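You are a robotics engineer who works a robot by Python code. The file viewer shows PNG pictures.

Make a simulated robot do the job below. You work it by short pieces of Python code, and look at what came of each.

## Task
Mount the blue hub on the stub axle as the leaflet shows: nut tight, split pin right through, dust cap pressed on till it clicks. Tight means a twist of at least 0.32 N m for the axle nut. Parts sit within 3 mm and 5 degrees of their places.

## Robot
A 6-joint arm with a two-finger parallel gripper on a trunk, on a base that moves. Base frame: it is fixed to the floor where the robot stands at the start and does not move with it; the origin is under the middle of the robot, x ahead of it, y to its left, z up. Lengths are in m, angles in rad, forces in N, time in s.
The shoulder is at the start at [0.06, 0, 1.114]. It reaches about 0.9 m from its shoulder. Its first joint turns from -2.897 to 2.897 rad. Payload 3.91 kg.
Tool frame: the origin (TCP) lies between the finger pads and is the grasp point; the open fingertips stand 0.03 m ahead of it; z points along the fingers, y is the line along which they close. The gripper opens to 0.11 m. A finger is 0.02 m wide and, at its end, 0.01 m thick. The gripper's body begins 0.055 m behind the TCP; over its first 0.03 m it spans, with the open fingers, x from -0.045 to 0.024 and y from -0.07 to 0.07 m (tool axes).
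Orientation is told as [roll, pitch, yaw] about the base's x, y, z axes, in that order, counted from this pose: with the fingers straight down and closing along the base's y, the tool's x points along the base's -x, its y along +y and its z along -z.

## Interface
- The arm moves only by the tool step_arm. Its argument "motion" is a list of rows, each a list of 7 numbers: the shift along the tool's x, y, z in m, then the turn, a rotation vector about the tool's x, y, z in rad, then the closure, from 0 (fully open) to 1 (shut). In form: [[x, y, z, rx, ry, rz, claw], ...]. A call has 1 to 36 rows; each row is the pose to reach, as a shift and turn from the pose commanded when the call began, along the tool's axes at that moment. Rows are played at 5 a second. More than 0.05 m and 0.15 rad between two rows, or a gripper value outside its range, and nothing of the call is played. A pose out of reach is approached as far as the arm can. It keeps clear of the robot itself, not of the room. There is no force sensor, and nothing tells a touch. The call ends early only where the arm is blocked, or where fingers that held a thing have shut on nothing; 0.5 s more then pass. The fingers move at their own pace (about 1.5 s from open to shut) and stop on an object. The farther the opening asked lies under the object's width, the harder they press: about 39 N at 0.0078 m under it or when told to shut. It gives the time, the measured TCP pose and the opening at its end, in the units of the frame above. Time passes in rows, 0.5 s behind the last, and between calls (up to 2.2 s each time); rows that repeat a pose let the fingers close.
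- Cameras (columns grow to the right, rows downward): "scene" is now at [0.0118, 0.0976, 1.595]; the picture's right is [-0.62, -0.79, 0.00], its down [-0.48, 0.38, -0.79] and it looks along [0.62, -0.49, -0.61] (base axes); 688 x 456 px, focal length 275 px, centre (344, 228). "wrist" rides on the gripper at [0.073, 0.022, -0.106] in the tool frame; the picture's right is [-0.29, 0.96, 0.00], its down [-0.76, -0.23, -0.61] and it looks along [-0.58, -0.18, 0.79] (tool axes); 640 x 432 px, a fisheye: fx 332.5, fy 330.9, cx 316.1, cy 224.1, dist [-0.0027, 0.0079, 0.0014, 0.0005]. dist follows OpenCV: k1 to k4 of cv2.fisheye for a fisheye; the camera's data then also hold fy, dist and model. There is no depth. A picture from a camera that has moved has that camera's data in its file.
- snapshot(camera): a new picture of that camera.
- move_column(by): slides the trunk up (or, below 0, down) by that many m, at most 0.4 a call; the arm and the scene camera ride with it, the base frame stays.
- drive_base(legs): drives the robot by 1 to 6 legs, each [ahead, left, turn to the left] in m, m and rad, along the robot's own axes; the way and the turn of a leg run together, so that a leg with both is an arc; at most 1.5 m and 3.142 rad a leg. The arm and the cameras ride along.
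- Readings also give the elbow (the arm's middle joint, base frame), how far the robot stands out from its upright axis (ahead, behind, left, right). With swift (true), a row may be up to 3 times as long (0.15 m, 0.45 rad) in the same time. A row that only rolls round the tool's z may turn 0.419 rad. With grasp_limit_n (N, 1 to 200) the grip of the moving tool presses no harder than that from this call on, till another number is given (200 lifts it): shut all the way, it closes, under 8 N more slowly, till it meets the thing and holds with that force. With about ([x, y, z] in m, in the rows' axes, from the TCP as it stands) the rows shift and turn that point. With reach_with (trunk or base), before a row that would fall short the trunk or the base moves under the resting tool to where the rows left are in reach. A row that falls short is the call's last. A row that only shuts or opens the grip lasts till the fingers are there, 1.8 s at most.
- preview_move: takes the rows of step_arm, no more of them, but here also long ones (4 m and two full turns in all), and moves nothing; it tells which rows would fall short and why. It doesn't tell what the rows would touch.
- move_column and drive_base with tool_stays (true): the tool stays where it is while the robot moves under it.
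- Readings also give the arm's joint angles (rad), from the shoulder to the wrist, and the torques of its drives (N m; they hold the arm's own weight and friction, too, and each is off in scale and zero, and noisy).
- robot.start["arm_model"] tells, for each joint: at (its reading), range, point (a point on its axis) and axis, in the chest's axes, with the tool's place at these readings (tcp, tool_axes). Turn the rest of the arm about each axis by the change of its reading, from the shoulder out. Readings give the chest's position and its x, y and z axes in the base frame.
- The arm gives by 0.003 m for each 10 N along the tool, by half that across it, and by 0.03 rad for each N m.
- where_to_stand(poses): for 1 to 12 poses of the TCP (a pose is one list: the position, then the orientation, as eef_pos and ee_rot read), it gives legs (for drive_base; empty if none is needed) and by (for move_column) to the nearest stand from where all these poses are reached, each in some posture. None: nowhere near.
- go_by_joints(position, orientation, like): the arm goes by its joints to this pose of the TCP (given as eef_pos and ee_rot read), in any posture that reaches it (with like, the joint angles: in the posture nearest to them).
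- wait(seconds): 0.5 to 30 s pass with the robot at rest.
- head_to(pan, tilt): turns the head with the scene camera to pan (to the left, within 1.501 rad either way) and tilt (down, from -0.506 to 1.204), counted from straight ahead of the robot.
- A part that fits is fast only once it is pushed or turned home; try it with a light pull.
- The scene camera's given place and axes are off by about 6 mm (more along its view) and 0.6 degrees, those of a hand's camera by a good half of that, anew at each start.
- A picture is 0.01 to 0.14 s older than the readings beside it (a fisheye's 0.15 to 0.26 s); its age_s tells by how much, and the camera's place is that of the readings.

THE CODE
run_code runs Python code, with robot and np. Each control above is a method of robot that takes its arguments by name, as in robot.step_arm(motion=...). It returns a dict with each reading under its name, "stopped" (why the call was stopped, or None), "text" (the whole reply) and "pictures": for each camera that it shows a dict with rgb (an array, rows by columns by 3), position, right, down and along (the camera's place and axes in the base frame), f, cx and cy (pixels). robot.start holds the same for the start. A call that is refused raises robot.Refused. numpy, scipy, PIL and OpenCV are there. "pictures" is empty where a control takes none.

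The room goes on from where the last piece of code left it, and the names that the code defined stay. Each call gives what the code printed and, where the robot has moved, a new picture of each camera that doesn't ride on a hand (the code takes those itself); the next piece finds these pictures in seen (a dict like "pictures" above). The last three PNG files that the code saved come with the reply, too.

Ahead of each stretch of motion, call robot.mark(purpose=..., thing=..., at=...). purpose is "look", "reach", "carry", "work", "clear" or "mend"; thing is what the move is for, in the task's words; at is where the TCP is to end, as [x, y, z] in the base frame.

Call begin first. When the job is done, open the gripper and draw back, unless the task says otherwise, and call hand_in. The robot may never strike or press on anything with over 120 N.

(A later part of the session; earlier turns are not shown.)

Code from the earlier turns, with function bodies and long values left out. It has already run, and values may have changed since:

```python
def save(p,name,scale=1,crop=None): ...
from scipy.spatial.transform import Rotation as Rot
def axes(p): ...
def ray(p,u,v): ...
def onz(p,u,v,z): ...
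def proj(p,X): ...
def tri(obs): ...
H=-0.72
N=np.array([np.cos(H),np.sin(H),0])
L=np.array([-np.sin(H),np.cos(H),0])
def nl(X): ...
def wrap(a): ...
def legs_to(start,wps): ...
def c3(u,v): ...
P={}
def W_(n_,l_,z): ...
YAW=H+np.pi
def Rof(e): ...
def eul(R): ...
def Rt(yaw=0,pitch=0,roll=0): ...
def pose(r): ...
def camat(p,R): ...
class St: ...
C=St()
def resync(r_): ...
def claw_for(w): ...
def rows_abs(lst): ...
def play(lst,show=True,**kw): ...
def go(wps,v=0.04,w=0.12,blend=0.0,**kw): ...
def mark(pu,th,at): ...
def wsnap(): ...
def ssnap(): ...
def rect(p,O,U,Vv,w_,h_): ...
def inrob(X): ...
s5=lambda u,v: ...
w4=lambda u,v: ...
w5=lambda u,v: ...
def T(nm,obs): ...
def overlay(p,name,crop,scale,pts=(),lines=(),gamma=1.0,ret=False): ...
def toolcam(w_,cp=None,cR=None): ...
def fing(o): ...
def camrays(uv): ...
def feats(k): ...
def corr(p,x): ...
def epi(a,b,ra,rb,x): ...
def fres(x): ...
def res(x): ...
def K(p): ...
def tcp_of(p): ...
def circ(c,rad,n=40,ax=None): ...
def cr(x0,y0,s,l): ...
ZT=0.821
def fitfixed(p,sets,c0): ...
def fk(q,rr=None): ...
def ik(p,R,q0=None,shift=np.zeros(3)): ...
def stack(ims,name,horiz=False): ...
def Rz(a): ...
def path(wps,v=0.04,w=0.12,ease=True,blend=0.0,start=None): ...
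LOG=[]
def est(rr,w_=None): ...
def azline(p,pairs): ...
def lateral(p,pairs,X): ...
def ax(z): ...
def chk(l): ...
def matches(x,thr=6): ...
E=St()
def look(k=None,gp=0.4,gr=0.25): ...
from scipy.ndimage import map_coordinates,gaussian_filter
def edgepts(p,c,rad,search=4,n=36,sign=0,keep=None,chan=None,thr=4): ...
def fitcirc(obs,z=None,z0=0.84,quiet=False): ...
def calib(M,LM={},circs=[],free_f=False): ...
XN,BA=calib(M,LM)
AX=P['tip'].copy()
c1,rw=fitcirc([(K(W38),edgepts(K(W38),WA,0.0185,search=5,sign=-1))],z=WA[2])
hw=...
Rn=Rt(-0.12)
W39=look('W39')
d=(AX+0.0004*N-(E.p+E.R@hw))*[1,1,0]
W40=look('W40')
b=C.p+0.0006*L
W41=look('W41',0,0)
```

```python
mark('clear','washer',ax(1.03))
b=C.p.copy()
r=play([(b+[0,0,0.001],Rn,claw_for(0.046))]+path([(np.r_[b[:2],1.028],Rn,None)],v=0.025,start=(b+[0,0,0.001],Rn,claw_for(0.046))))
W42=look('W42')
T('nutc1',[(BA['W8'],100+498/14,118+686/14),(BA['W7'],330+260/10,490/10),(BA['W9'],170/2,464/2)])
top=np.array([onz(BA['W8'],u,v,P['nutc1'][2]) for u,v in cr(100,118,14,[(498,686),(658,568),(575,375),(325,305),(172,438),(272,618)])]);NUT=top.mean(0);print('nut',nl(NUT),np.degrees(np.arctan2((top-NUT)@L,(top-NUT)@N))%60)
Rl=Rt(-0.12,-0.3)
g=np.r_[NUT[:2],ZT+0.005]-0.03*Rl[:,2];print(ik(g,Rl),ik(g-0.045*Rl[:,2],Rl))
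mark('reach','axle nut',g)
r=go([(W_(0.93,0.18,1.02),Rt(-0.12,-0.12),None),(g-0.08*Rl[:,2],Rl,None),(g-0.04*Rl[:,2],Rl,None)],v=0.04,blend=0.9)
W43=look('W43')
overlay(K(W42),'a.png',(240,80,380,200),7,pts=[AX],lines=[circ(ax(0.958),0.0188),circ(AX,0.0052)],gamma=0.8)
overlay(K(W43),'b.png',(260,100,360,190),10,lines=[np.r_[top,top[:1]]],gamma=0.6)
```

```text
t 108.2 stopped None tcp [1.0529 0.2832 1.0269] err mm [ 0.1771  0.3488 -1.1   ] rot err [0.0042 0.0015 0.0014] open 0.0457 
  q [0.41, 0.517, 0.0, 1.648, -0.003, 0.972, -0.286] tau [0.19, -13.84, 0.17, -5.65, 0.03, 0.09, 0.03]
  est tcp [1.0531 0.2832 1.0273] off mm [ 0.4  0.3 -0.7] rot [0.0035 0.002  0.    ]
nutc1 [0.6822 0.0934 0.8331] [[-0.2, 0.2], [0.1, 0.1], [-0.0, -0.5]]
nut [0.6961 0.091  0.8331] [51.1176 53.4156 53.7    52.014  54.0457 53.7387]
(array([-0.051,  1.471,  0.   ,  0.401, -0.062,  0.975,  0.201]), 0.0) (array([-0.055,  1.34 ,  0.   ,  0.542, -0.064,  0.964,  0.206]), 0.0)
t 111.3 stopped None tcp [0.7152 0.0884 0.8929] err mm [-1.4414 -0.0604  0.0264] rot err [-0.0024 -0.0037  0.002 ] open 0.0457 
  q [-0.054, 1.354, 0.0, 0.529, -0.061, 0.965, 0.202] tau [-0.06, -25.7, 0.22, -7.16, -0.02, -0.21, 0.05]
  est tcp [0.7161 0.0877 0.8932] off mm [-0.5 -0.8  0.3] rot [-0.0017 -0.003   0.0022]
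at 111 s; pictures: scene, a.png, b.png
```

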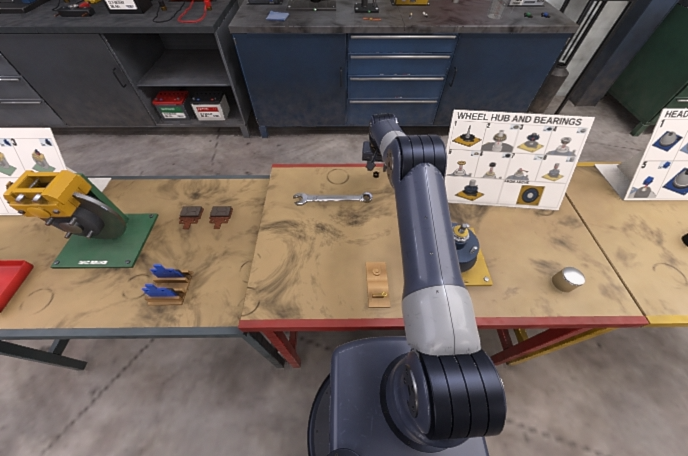

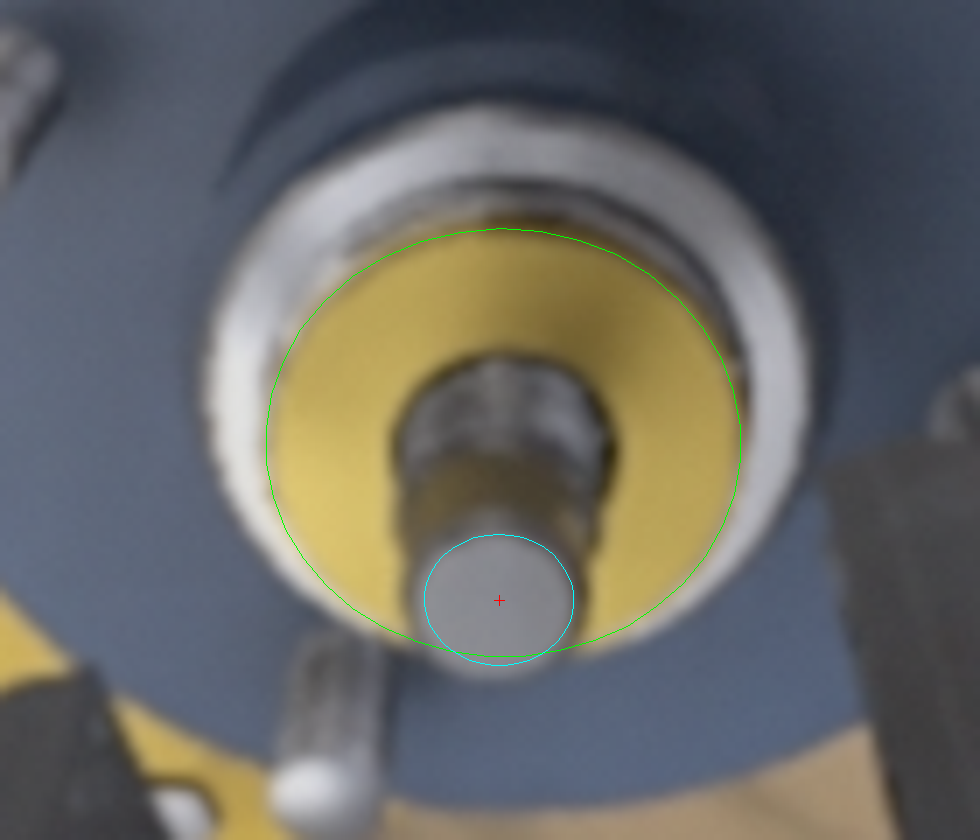

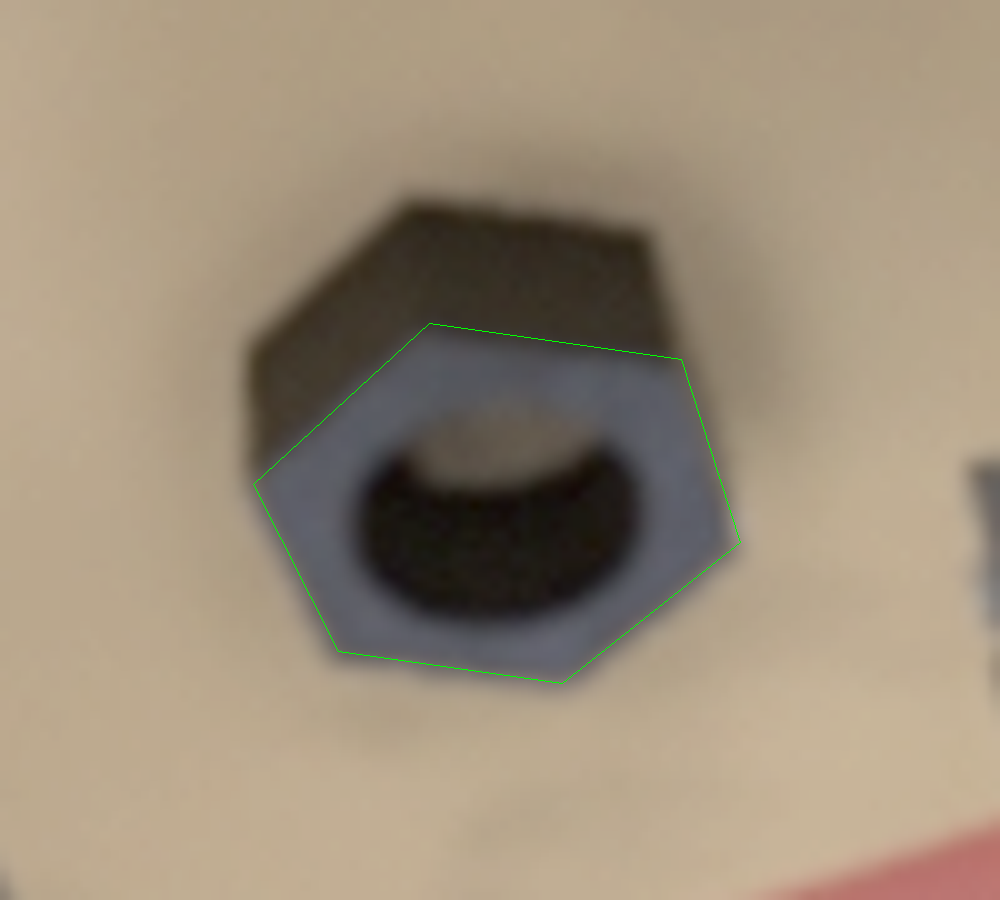

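```python
g=np.r_[NUT[:2],ZT+0.0048]-0.03*Rl[:,2]-0.002*N
r=go([(g,Rl,claw_for(0.036))],v=0.022)
W44=look('W44')
def hexpts(c,ang,rad=0.01386): a=H+ang+np.arange(7)*np.pi/3;return c+rad*np.c_[np.cos(a),np.sin(a),0*a]
e_=edgepts(K(W44),NUT,0.0078,search=4,sign=0,thr=2);print(len(e_))
pix=proj(K(W44),NUT-[0,0,0.002]-0.003*N).astype(int);dark=W44['rgb'][pix[1]-2:pix[1]+3,pix[0]-2:pix[0]+3].mean();print(dark)
if dark<60:
    r=play([(g,Rl,1.0)])
    W45=look(None,0,0);p45,R45=E.p,E.R
else: W45=W44
stack([overlay(K(p),'',(260,130,360,220),8,lines=[hexpts(NUT,np.radians(53))],gamma=0.6,ret=True) for p in(W44,W45)],'b.png',True)
```

```text
t 112.6 stopped None tcp [0.7018 0.0885 0.8543] err mm [-1.0922 -1.3783 -0.1601] rot err [ 0.0008 -0.0011  0.0021] open 0.0354 
  q [-0.052, 1.478, 0.0, 0.389, -0.063, 0.981, 0.199] tau [0.27, -26.52, 0.22, -6.97, 0.0, -0.3, 0.01]
  est tcp [0.7028 0.0883 0.8543] off mm [-0.1 -1.6 -0.1] rot [ 0.0006 -0.0019  0.002 ]
36
3.1333333333333333
t 113.4 stopped None tcp [0.7018 0.089  0.8545] err mm [-1.1304 -0.8798  0.0399] rot err [ 0.0024 -0.0043  0.0025] open 0.0232 
  q [-0.052, 1.478, 0.0, 0.387, -0.063, 0.983, 0.199] tau [0.23, -26.75, 0.19, -6.51, -0.03, -0.32, 0.03]
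  est tcp [0.7025 0.0885 0.8547] off mm [-0.4 -1.4  0.3] rot [ 0.0013 -0.0032  0.0021]
at 113 s; pictures: scene, b.png
```

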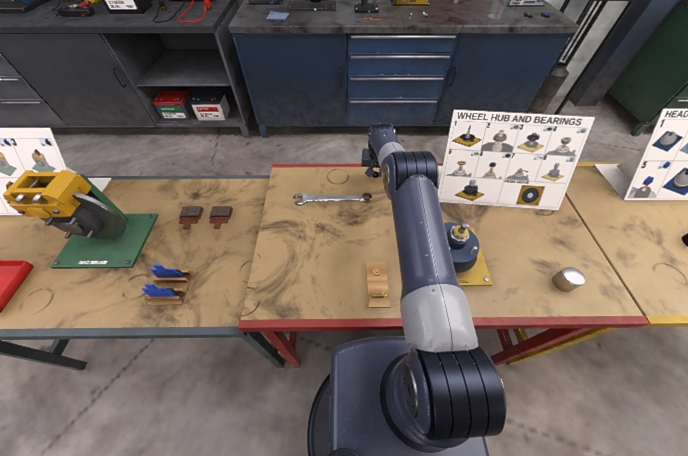

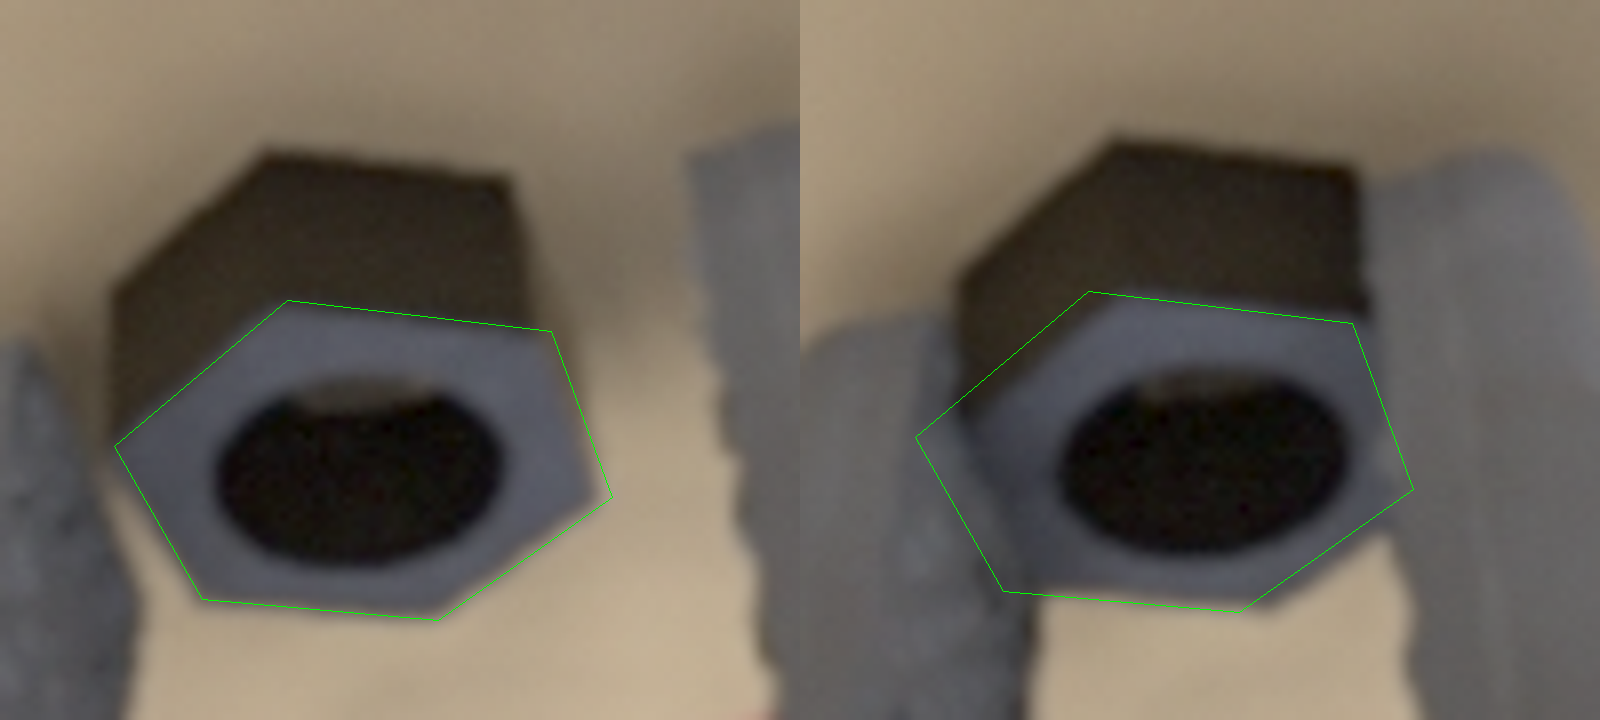

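```python
c0=onz(K(W45),260+403/8,130+460/8,0.8335)
cn,rn=fitcirc([(K(W45),edgepts(K(W45),c0,0.0078,search=3,sign=1,thr=2))],z=0.8335);hn=R45.T@(cn-p45);print(hn)
RL=R45
mark('carry','axle nut',ax(0.984)-RL@hn)
r=go([(C.p+W_(0.02,0.005,0.06),None,None),(W_(0.95,0.2,1.012)-RL@hn,RL,None),(W_(1.03,0.265,1.02)-RL@hn,RL,None),(ax(1.012)-RL@hn,RL,None)],v=0.04,blend=0.7)
W46=look('W46');n_=E.p+E.R@hn;print(nl(n_),nl(AX))
overlay(K(W46),'a.png',(240,70,380,220),7,pts=[AX],lines=[circ(ax(0.958),0.0188),circ(AX,0.0052),circ(n_,rn)],gamma=0.7)
```

```text
circle [0.6954 0.0892 0.8335] dia 0.016 n 36 med res 0.04
[-0.0007  0.0001  0.0224]
t 116.5 stopped None tcp [1.0603 0.2831 1.0315] err mm [ 0.979   0.5739 -1.719 ] rot err [ 0.0012 -0.0002 -0.0026] open 0.0232 
  q [0.466, 0.387, 0.0, 1.864, 0.171, 0.614, -0.473] tau [-0.13, -11.45, 0.2, -5.75, 0.05, -0.2, 0.04]
  est tcp [1.0601 0.2828 1.0318] off mm [ 0.8  0.3 -1.5] rot [-0.0002  0.0016 -0.0012]
[1.0528 0.2836 1.0106] [1.0521 0.2833 0.9836]
at 117 s; pictures: scene, a.png
```

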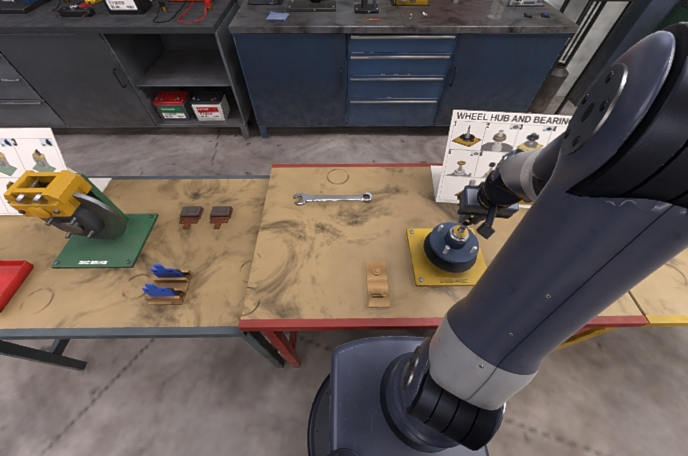

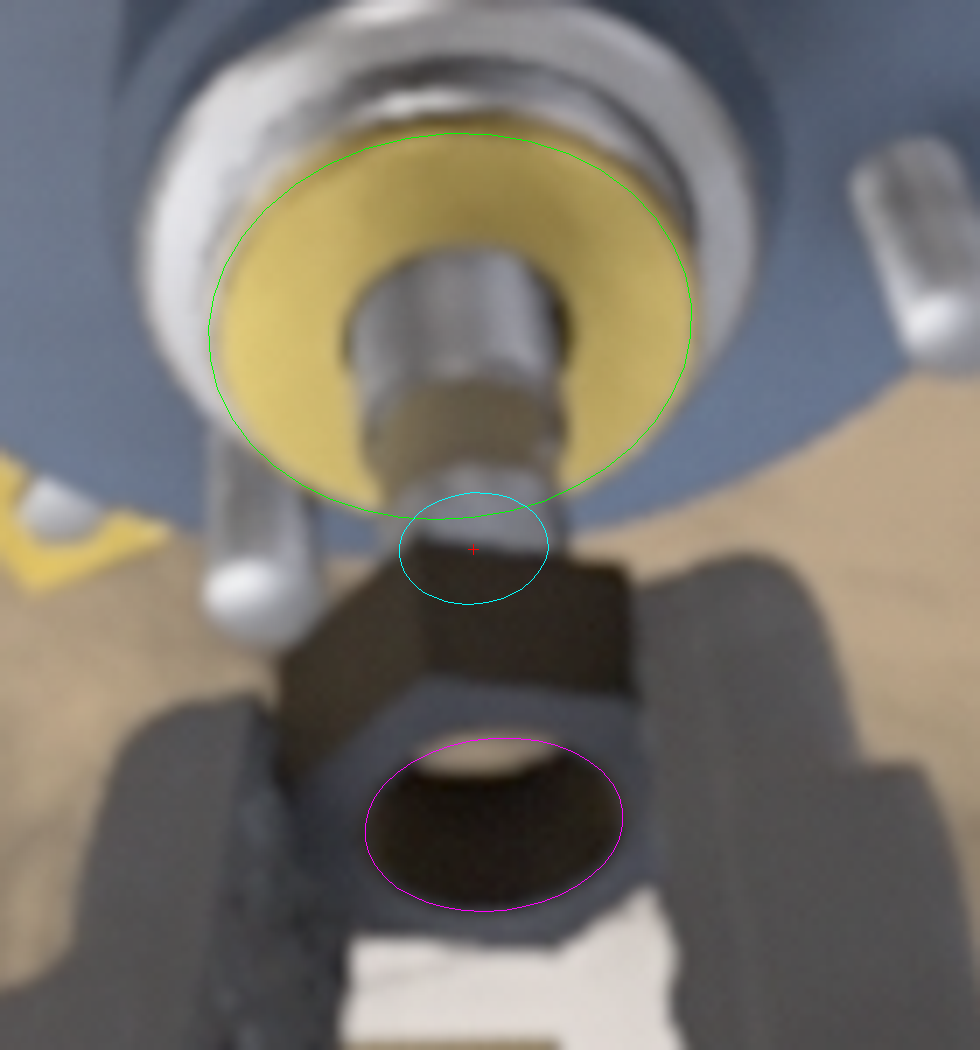

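```python
b=C.p+W_(-0.0004,-0.0005,0);z0=b[2]-(n_[2]-0.9825)
r=play([(np.r_[b[:2],z0+dz],C.R,1.0) for dz in(0.022,0.015,0.009,0.004,0.0005,0)])
W47=look('W47',0,0);n_=E.p+E.R@hn;print(nl(n_),nl(AX))
overlay(K(W47),'a.png',(240,100,380,230),7,pts=[AX],lines=[circ(ax(0.958),0.0188),circ(AX,0.0052),circ(n_,rn)],gamma=0.6)
```

```text
t 118.1 stopped None tcp [1.0595 0.2822 1.0037] err mm [ 0.3049  0.0036 -0.8825] rot err [ 0.0012 -0.0006 -0.0023] open 0.0232 
  q [0.463, 0.449, 0.0, 1.888, 0.194, 0.531, -0.496] tau [0.33, -12.08, 0.21, -4.88, 0.19, -0.27, 0.0]
  est tcp [1.0592 0.2817 1.0042] off mm [-0.  -0.5 -0.4] rot [-0.0004  0.0002 -0.0012]
[1.052  0.2824 0.983 ] [1.0521 0.2833 0.9836]
at 118 s; pictures: scene, a.png
```

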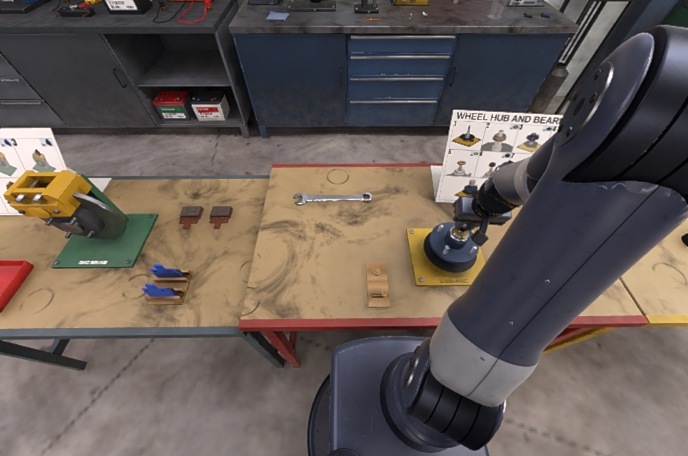

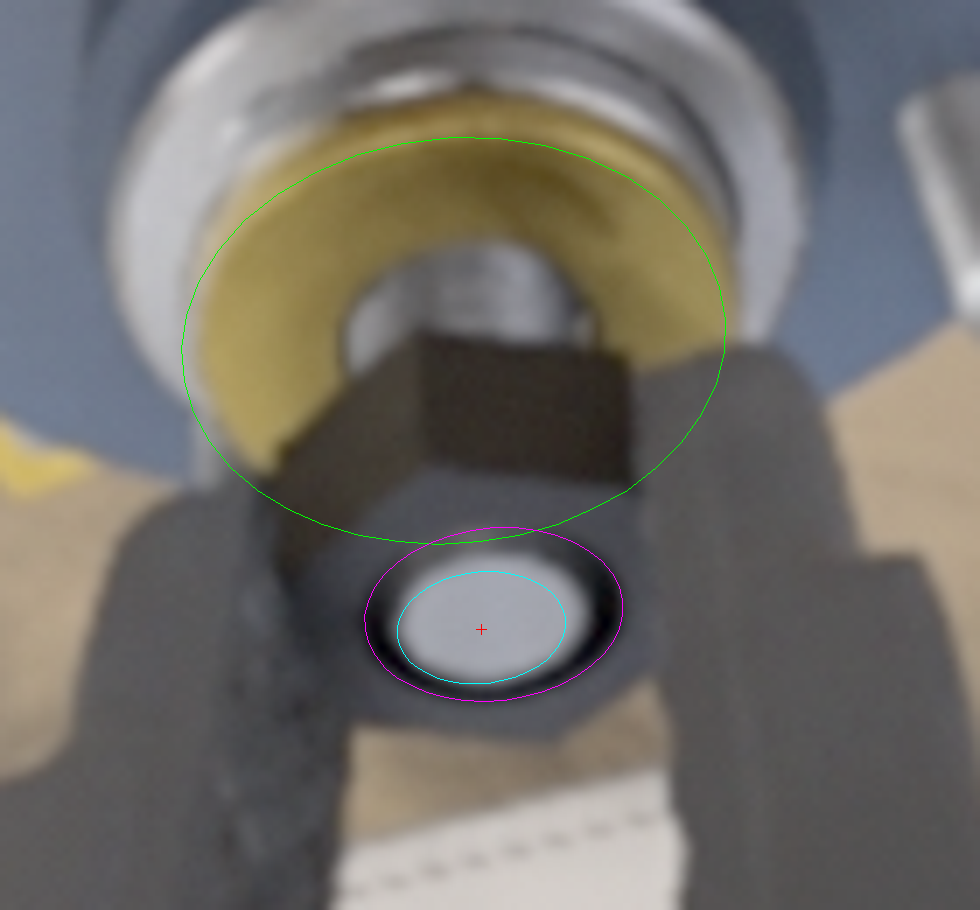

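```python
b=C.p.copy()
r=play([(b+[0,0,dz],C.R,1.0) for dz in(-0.002,-0.004,-0.005)])
W47=look('W47',0,0);n_=E.p+E.R@hn;print(nl(n_),nl(AX))
overlay(K(W47),'a.png',(240,100,380,230),7,pts=[AX],lines=[circ(ax(0.958),0.0188),circ(AX,0.0052),circ(n_,rn)],gamma=0.6)
```

```text
t 118.7 stopped None tcp [1.0597 0.2822 1.002 ] err mm [0.5212 0.0603 2.4175] rot err [ 0.0012 -0.0006 -0.0023] open 0.0232 
  q [0.464, 0.454, 0.0, 1.888, 0.195, 0.524, -0.499] tau [0.06, -8.34, 0.18, -3.34, 0.13, -0.24, -0.01]
  est tcp [1.0596 0.2824 1.002 ] off mm [0.4 0.2 2.4] rot [ 0.0006  0.0011 -0.0015]
[1.0524 0.2832 0.9808] [1.0521 0.2833 0.9836]
at 119 s; pictures: scene, a.png
```

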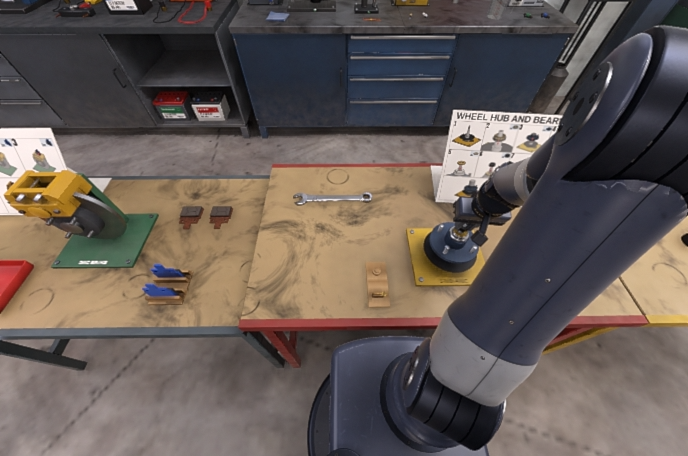

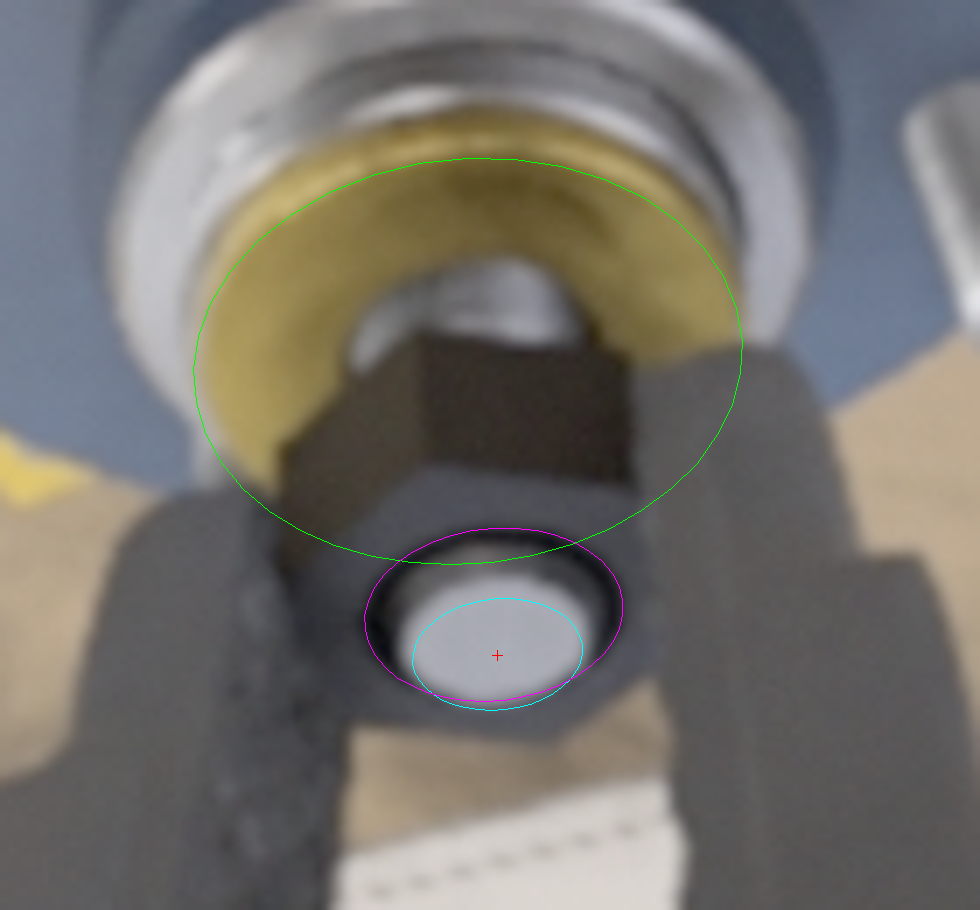

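```python
AXn=W_(1.0525,0.2831,0.9836)
def axn(z): return np.r_[AXn[:2],z]
y0=eul(E.R)[2]-YAW;print(y0)
Y1=y0+2*np.pi/3
mark('work','axle nut',axn(0.99))
b=C.p+[0,0,0.0028]
r=play([(b,C.R,1.0),(b,C.R,claw_for(0.037))]+path([(axn(1.0005),Rt(y0+0.3),None)],w=0.145,ease=False,start=(b,C.R,claw_for(0.037)))+[(axn(1.0005),Rt(y),claw_for(0.037)) for y in y0+np.array([0.6,1.0,1.4,1.8,2.07,2*np.pi/3])])
W48=look('W48')
overlay(K(W48),'a.png',(240,120,380,240),7,pts=[AX],lines=[hexpts(axn(0.981),y0),circ(AX,0.0052)],gamma=0.6)
```

```text
-0.11906742761817135
t 121.4 stopped None tcp [1.0518 0.2816 0.999 ] err mm [-0.7454 -1.4968 -1.5   ] rot err [ 0.0033 -0.0051  0.0053] open 0.0372 
  q [0.407, 0.571, 0.0, 1.669, -0.005, 0.906, -2.382] tau [0.28, -15.14, 0.21, -5.39, -0.05, 0.1, 0.0]
  est tcp [1.0525 0.282  0.9994] off mm [ 0.  -1.1 -1.1] rot [ 0.0024 -0.0061  0.0044]
at 121 s; pictures: scene, a.png
```

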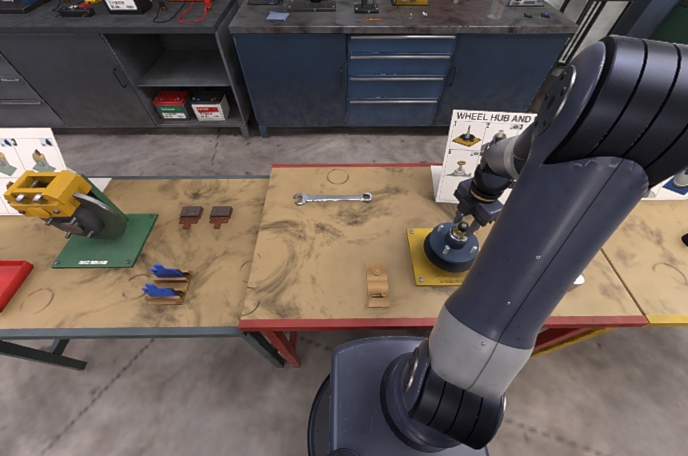

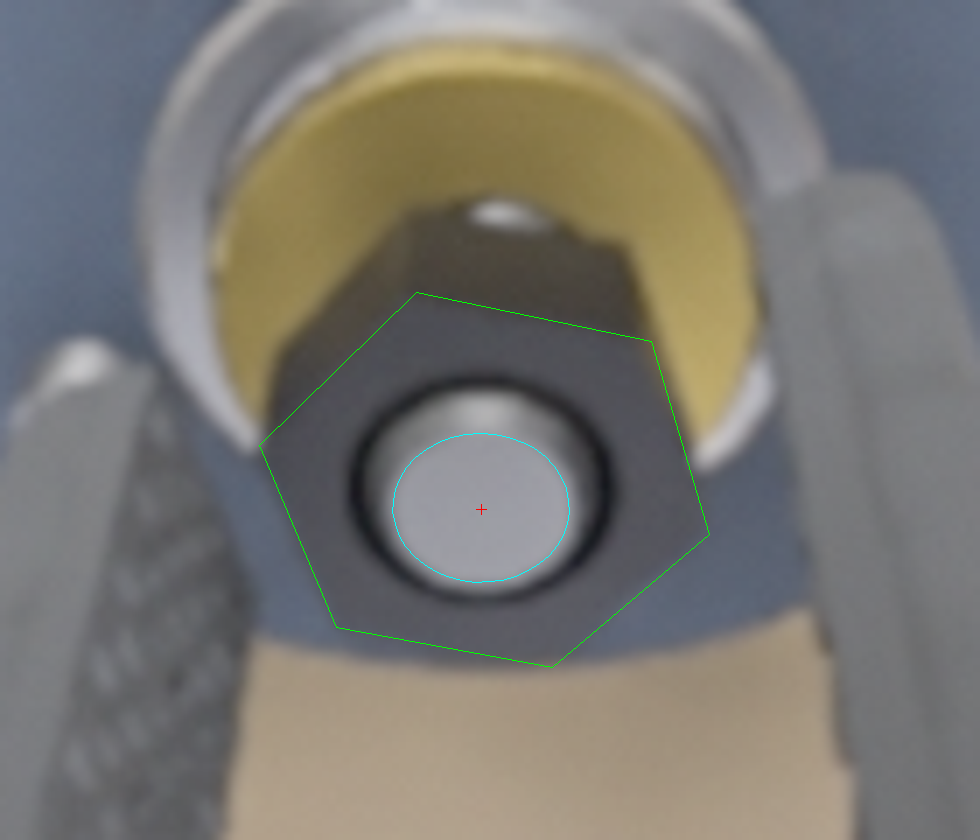

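```python
def rows_abs(lst):
    out=[];prev=np.zeros(3)
    for p,R,c in lst:
        rv=Rot.from_matrix(C.R.T@R).as_rotvec();n=np.linalg.norm(rv)
        if n>1e-6:
            alt=rv*(n-2*np.pi)/n
            if np.linalg.norm(alt-prev)<np.linalg.norm(rv-prev): rv=alt
        prev=rv;out.append(list(map(float,C.R.T@(p-C.p)))+list(map(float,rv))+[float(c)])
    return out
def roll(p0,R0_,ang,c,dz=0.0,step=0.41):
    n=int(np.ceil(abs(ang)/step-1.1));sp=np.r_[0.6,np.ones(max(n,0)),0.5];f=np.cumsum(sp)/sp.sum()
    return [(p0+[0,0,dz*k],R0_@Rz(ang*k),c) for k in f]
R_=Rt(Y1);p_=axn(1.0)
l=[(p_,R_,claw_for(0.032)),(p_,R_,1.0),(p_-[0,0,0.0012],R_,1.0)]+roll(p_-[0,0,0.0012],R_,5*np.pi/3,1.0,-0.0017)
try: r=play(l)
except robot.Refused as ex:
    print(ex);r=play(l,swift=True)
W49=look('W49',0,0)
overlay(K(W49),'a.png',(240,120,380,240),7,pts=[AX],lines=[hexpts(axn(0.981),y0),circ(AX,0.0052)],gamma=0.6)
```

```text
t 125.3 stopped None tcp [1.0532 0.2829 0.9972] err mm [ 0.6831 -0.244   0.1   ] rot err [-0.0006  0.0031  0.0001] open 0.023 
  q [0.41, 0.572, 0.0, 1.674, 0.0, 0.894, 2.854] tau [-0.75, -14.27, 0.18, -3.94, 0.39, 0.51, 0.03]
  est tcp [1.0531 0.2832 0.9977] off mm [0.6 0.1 0.6] rot [ 0.0007  0.0013 -0.0012]
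at 125 s; pictures: scene, a.png
```

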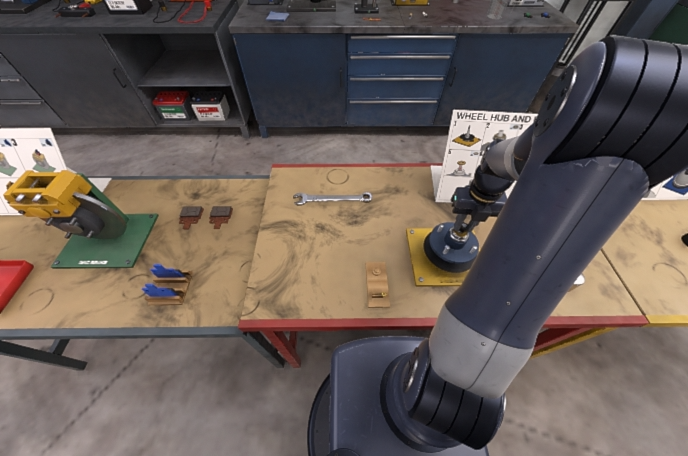

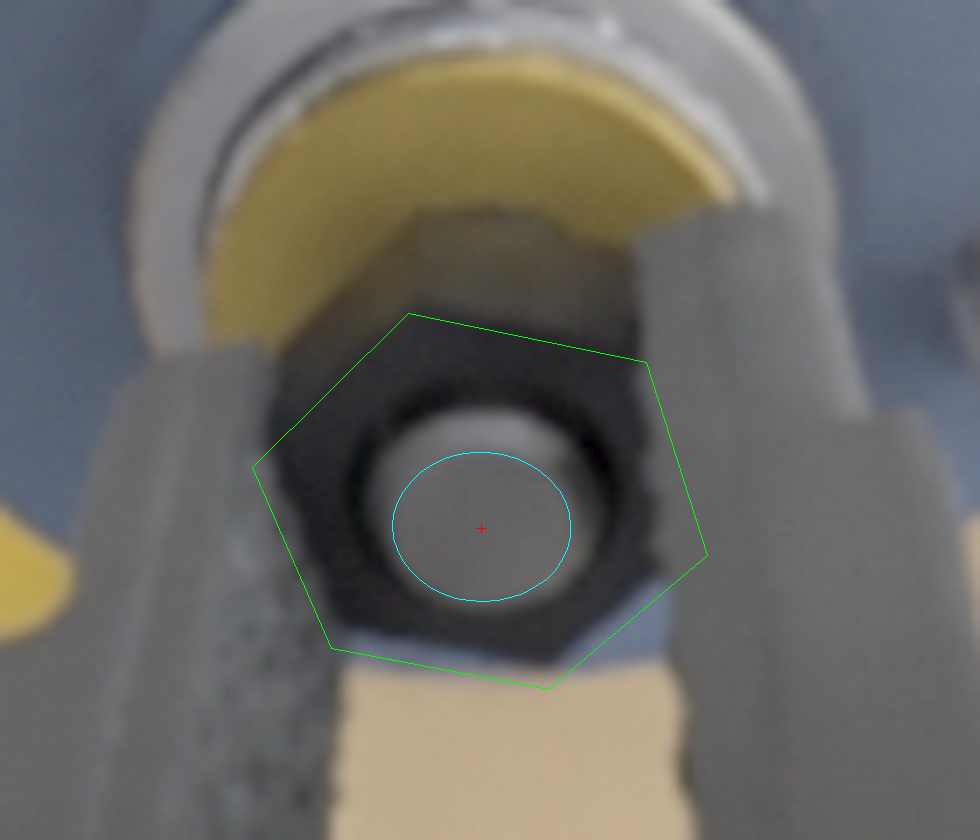

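```python
def stroke(zg,ang=5*np.pi/3,back=5*np.pi/3,feed=0.0021/(5*np.pi/3),pre=0.0004):
    o_=claw_for(0.034);p0=C.p.copy()
    l=[(p0,C.R,o_)]+roll(p0,C.R,-back,o_,zg-p0[2])
    p1,R1_,_=l[-1]
    l+=[(p1,R1_,1.0)]+roll(p1-[0,0,pre],R1_,ang,1.0,-feed*ang)
    return play(l)
ims=[]
for i in range(2):
    zg=E.p[2]+(0.0012 if i==0 else 0)
    r=stroke(zg);w_=look(None,0,0);print('   gripped at',zg)
    ims.append(overlay(K(w_),'',(250,130,370,240),6,lines=[circ(AX,0.0052)],gamma=0.6,ret=True))
    if r['stopped'] or abs(r['joint torques'][6])>0.2: break
stack(ims,'a.png',True)
```

```text
t 132.5 stopped None tcp [1.0531 0.2829 0.9977] err mm [ 0.6171 -0.1688  1.2692] rot err [-0.0009  0.0011  0.0001] open 0.023 
  q [0.412, 0.572, 0.0, 1.67, 0.0, 0.897, 2.852] tau [0.28, -12.27, 0.18, -3.39, -0.13, 0.16, 0.02]
  est tcp [1.0528 0.2838 0.9985] off mm [0.3 0.7 2.1] rot [ 0.0005  0.0006 -0.001 ]
   gripped at 0.9989307579822052
t 139.9 stopped None tcp [1.0528 0.2829 0.997 ] err mm [ 0.3349 -0.1503  0.969 ] rot err [ 0.0022  0.0017 -0.0009] open 0.023 
  q [0.41, 0.574, 0.0, 1.672, -0.002, 0.894, 2.855] tau [0.5, -13.69, 0.22, -3.69, 0.0, 0.07, 0.04]
  est tcp [1.0529 0.2835 0.9976] off mm [0.4 0.4 1.6] rot [ 0.0024  0.0006 -0.0019]
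   gripped at 0.9985310304010313
at 140 s; pictures: scene, a.png
```

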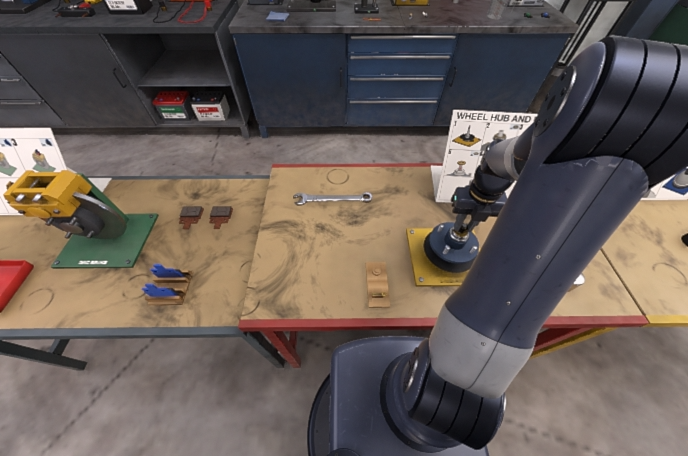

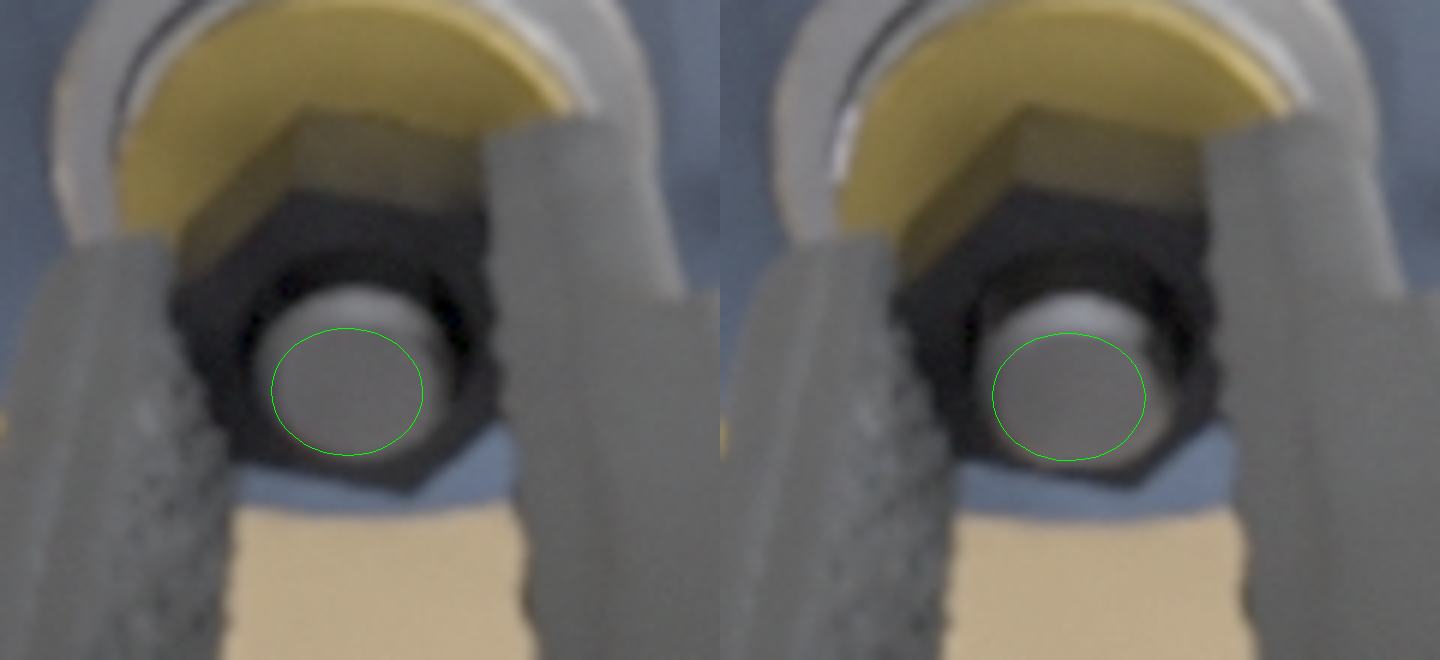

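```python
def nutz(w_,ang,z0):
    p=K(w_);g_=gaussian_filter(w_['rgb'].astype(float)[:,:,2]**0.6,0.6)
    best=[]
    hb_,_=fitcirc([(p,edgepts(p,axn(0.958),0.019,search=4,sign=-1,chan=(0.5,0.5,-1),keep=lambda u:u[1]<160 and u[0]<335,n=72,thr=2))],z=0.958,quiet=True)
    for z in np.arange(z0-0.005,z0+0.005,0.0002):
        hx=hexpts(axn(z),ang);s_=0;n=0
        for a,b in zip(hx[:-1],hx[1:]):
            q=proj(p,np.linspace(a,b,20));c=proj(p,axn(z));t=q[-1]-q[0];d=np.array([t[1],-t[0]])/np.linalg.norm(t);d*=np.sign(d@(q[0]-c))
            if d[1]<0.5: continue
            q=q[(q[:,0]>291)&(q[:,0]<332)]
            f=lambda q:map_coordinates(g_,[q[:,1]-.5,q[:,0]-.5],order=1)
            s_+=(f(q+d*.7)-f(q-d*.7)).sum();n+=len(q)
        best.append((s_/n,z))
    return max(best)[1]
for (k,rr,w0),z0 in zip(LOG[-4:],(0.981,0.979,0.977,0.976)):
    p,R=pose(rr);p2,R2=tcp_of(w0);p=np.r_[AXn[:2],(p[2]+p2[2])/2] if k!='W48' else (p+p2)/2
    c=camat(p,R2);c['rgb']=w0['rgb'];print(k,p[2],nutz(c,y0,z0))
```

```text
W48 0.999729015579288 0.9825999999999993
W49 0.9980681836942051 0.9783999999999995
None 0.9985690580893971 0.9767999999999994
None 0.9978634405984671 0.9755999999999995
at 140 s; pictures: none, as the robot has not moved
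```

```python
def stroke(zg,ang=5*np.pi/3,back=5*np.pi/3,feed=0.0016/(5*np.pi/3),pre=0.0,**kw):
    o_=claw_for(0.034);p0=C.p.copy()
    l=[(p0,C.R,o_)]+roll(p0,C.R,-back,o_,zg-p0[2])
    p1,R1_,_=l[-1]
    l+=[(p1,R1_,1.0)]+roll(p1-[0,0,pre],R1_,ang,1.0,-feed*ang)
    return play(l,**kw)
def nutnow(z0):
    k,rr,w0=LOG[-1];p,R=pose(rr);p2,R2=tcp_of(w0);p=np.r_[AXn[:2],E.p[2]];c=camat(p,E.R);c['rgb']=w0['rgb'];return nutz(c,eul(E.R)[2]-YAW,z0)
ims=[];nz=0.9754
for i in range(2):
    zg=nz+0.03-0.0095
    r=stroke(zg,grasp_limit_n=15);w_=look(None,0,0);nz=nutnow(nz-0.0015);print('   gripped at',zg,'nut top',nz)
    ims.append(overlay(K(w_),'',(250,130,370,240),6,lines=[circ(AX,0.0052)],gamma=0.6,ret=True))
    if r['stopped'] or abs(r['joint torques'][6])>0.2: break
stack(ims,'a.png',True)
```

```text
t 148.2 stopped None tcp [1.0518 0.2816 0.9934] err mm [-0.7454 -1.4968 -0.9   ] rot err [-0.0007 -0.006  -0.0009] open 0.0234 
  q [0.41, 0.583, 0.0, 1.672, -0.002, 0.888, 2.852] tau [0.25, -18.86, 0.2, -6.34, -0.14, 0.26, 0.02]
  est tcp [1.0524 0.2831 0.9935] off mm [-0.1 -0.  -0.8] rot [ 0.0005 -0.004   0.0002]
   gripped at 0.9959000000000001 nut top 0.9740999999999995
t 156.3 stopped None tcp [1.0526 0.2832 0.9949] err mm [0.1371 0.0752 1.9   ] rot err [-0.0017  0.0022 -0.0049] open 0.0234 
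  q [0.412, 0.579, 0.0, 1.672, 0.003, 0.887, 2.852] tau [0.5, -13.87, 0.25, -3.79, -0.33, 0.75, 0.02]
  est tcp [1.0525 0.2836 0.9951] off mm [0.  0.5 2.1] rot [-0.0009  0.0028 -0.0044]
   gripped at 0.9945999999999996 nut top 0.973199999999999
at 156 s; pictures: scene, a.png
```

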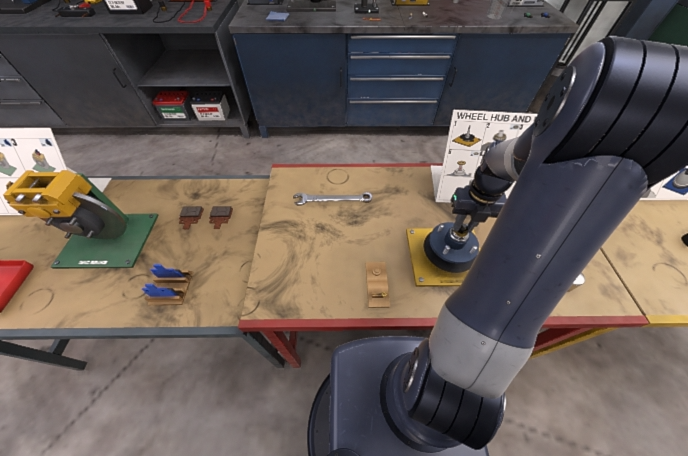

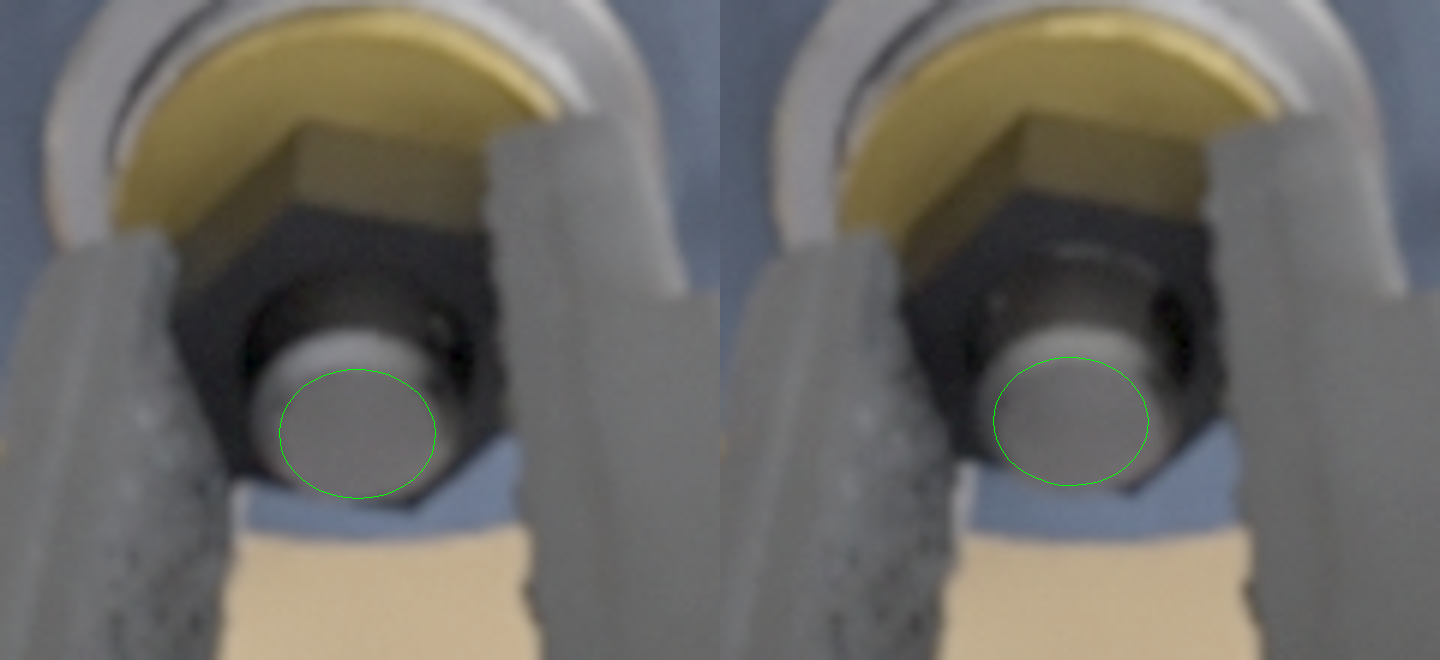

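```python
def lag(rr): return Rot.from_matrix(C.R.T@pose(rr)[1]).as_rotvec()[2]
def tight(rr): return rr['stopped'] or abs(rr['joint torques'][6])>0.15 or rr['opening']>0.0241 or lag(rr)<-0.014
def turn(ang,step=0.35,**kw): return play(roll(C.p,C.R,ang,1.0,-0.0015*ang/(2*np.pi),step),**kw)
r=stroke(0.9935,ang=np.pi,feed=0.0015/(2*np.pi));print(lag(r))
if not tight(r): r=turn(2*np.pi/3);print(lag(r))
w_=look(None,0,0);nz=nutnow(0.972);print(nz)
overlay(K(w_),'a.png',(250,130,370,240),7,lines=[circ(AX,0.0052)],gamma=0.6)
```

```text
t 163.1 stopped None tcp [1.0527 0.2837 0.9944] err mm [0.1741 0.6397 1.65  ] rot err [ 0.0014  0.0017 -0.0033] open 0.0234 
  q [0.412, 0.581, 0.0, 1.672, 0.002, 0.885, 0.757] tau [0.32, -15.1, 0.19, -5.12, -0.04, 0.44, 0.0]
0.0033266733884933794
t 164.9 stopped None tcp [1.0523 0.2843 0.9949] err mm [-0.2123  1.2319  2.65  ] rot err [ 0.0018 -0.0022  0.0041] open 0.0234 
  q [0.41, 0.581, 0.0, 1.674, -0.002, 0.887, 2.85] tau [0.54, -14.21, 0.19, -4.24, -0.05, 0.31, 0.02]
-0.004069424906551983
  est tcp [1.0528 0.2838 0.9939] off mm [0.3 0.7 1.6] rot [ 0.0019 -0.0017  0.0035]
0.9703999999999996
at 165 s; pictures: scene, a.png
```

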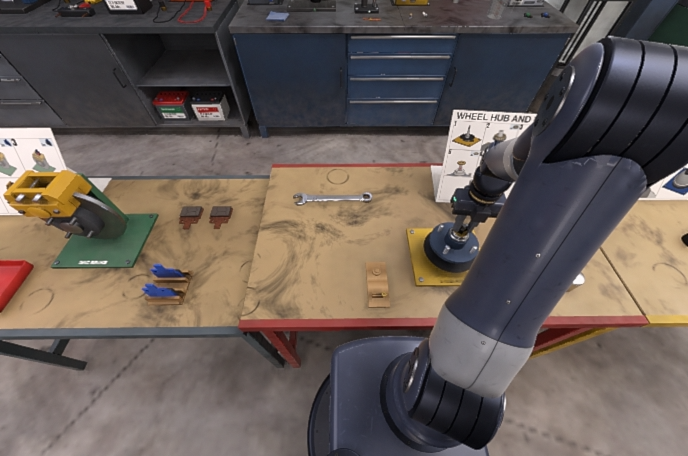

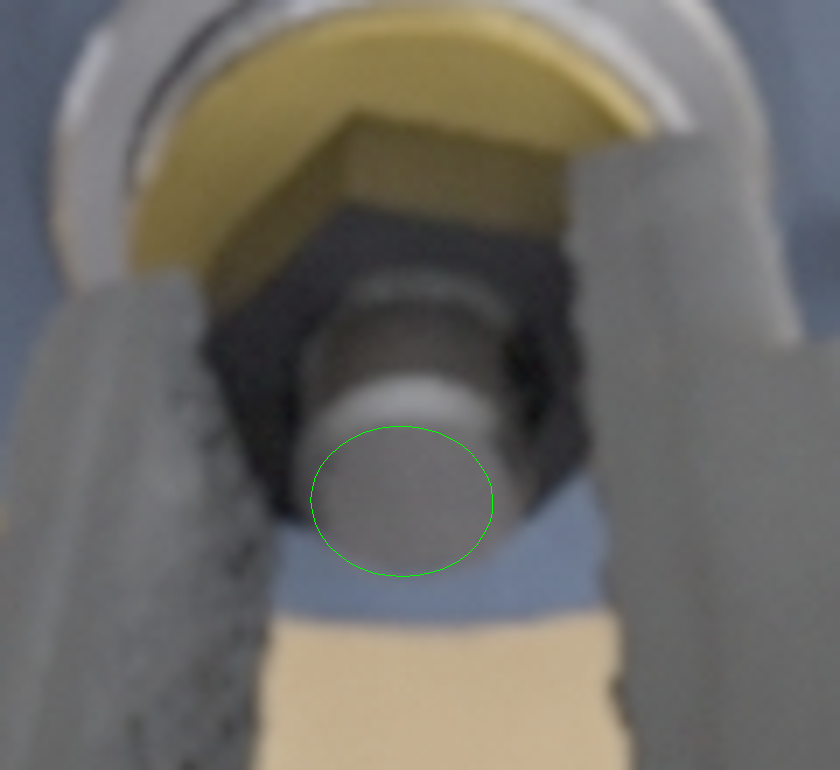

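```python
r=stroke(0.9915,ang=np.radians(75),feed=0.0015/(2*np.pi));print(lag(r));tot=75
while not tight(r) and tot<300:
    r=turn(np.radians(75));print(lag(r));tot+=75
w_=look(None,0,0);print(tot)
overlay(K(w_),'a.png',(250,130,370,240),7,lines=[circ(AX,0.0052)],gamma=0.6)
```

```text
t 170.7 stopped None tcp [1.0511 0.2837 0.9928] err mm [-1.3875  0.6003  1.6125] rot err [-0.0023  0.0045 -0.0009] open 0.0234 
  q [0.412, 0.581, 0.0, 1.676, 0.003, 0.88, -1.077] tau [0.75, -13.7, 0.2, -4.19, 0.1, 0.44, -0.03]
0.0009258873683940294
t 172.0 stopped None tcp [1.0512 0.2843 0.9924] err mm [-1.2753  1.2307  1.525 ] rot err [-0.0004  0.0028  0.0101] open 0.0234 
  q [0.412, 0.583, 0.0, 1.676, 0.002, 0.88, 0.223] tau [0.38, -14.82, 0.23, -4.56, 0.05, 0.4, 0.28]
-0.010075542910956688
  est tcp [1.0516 0.2839 0.9927] off mm [-0.9  0.8  1.9] rot [-0.0005  0.004   0.0097]
150
at 172 s; pictures: scene, a.png
```

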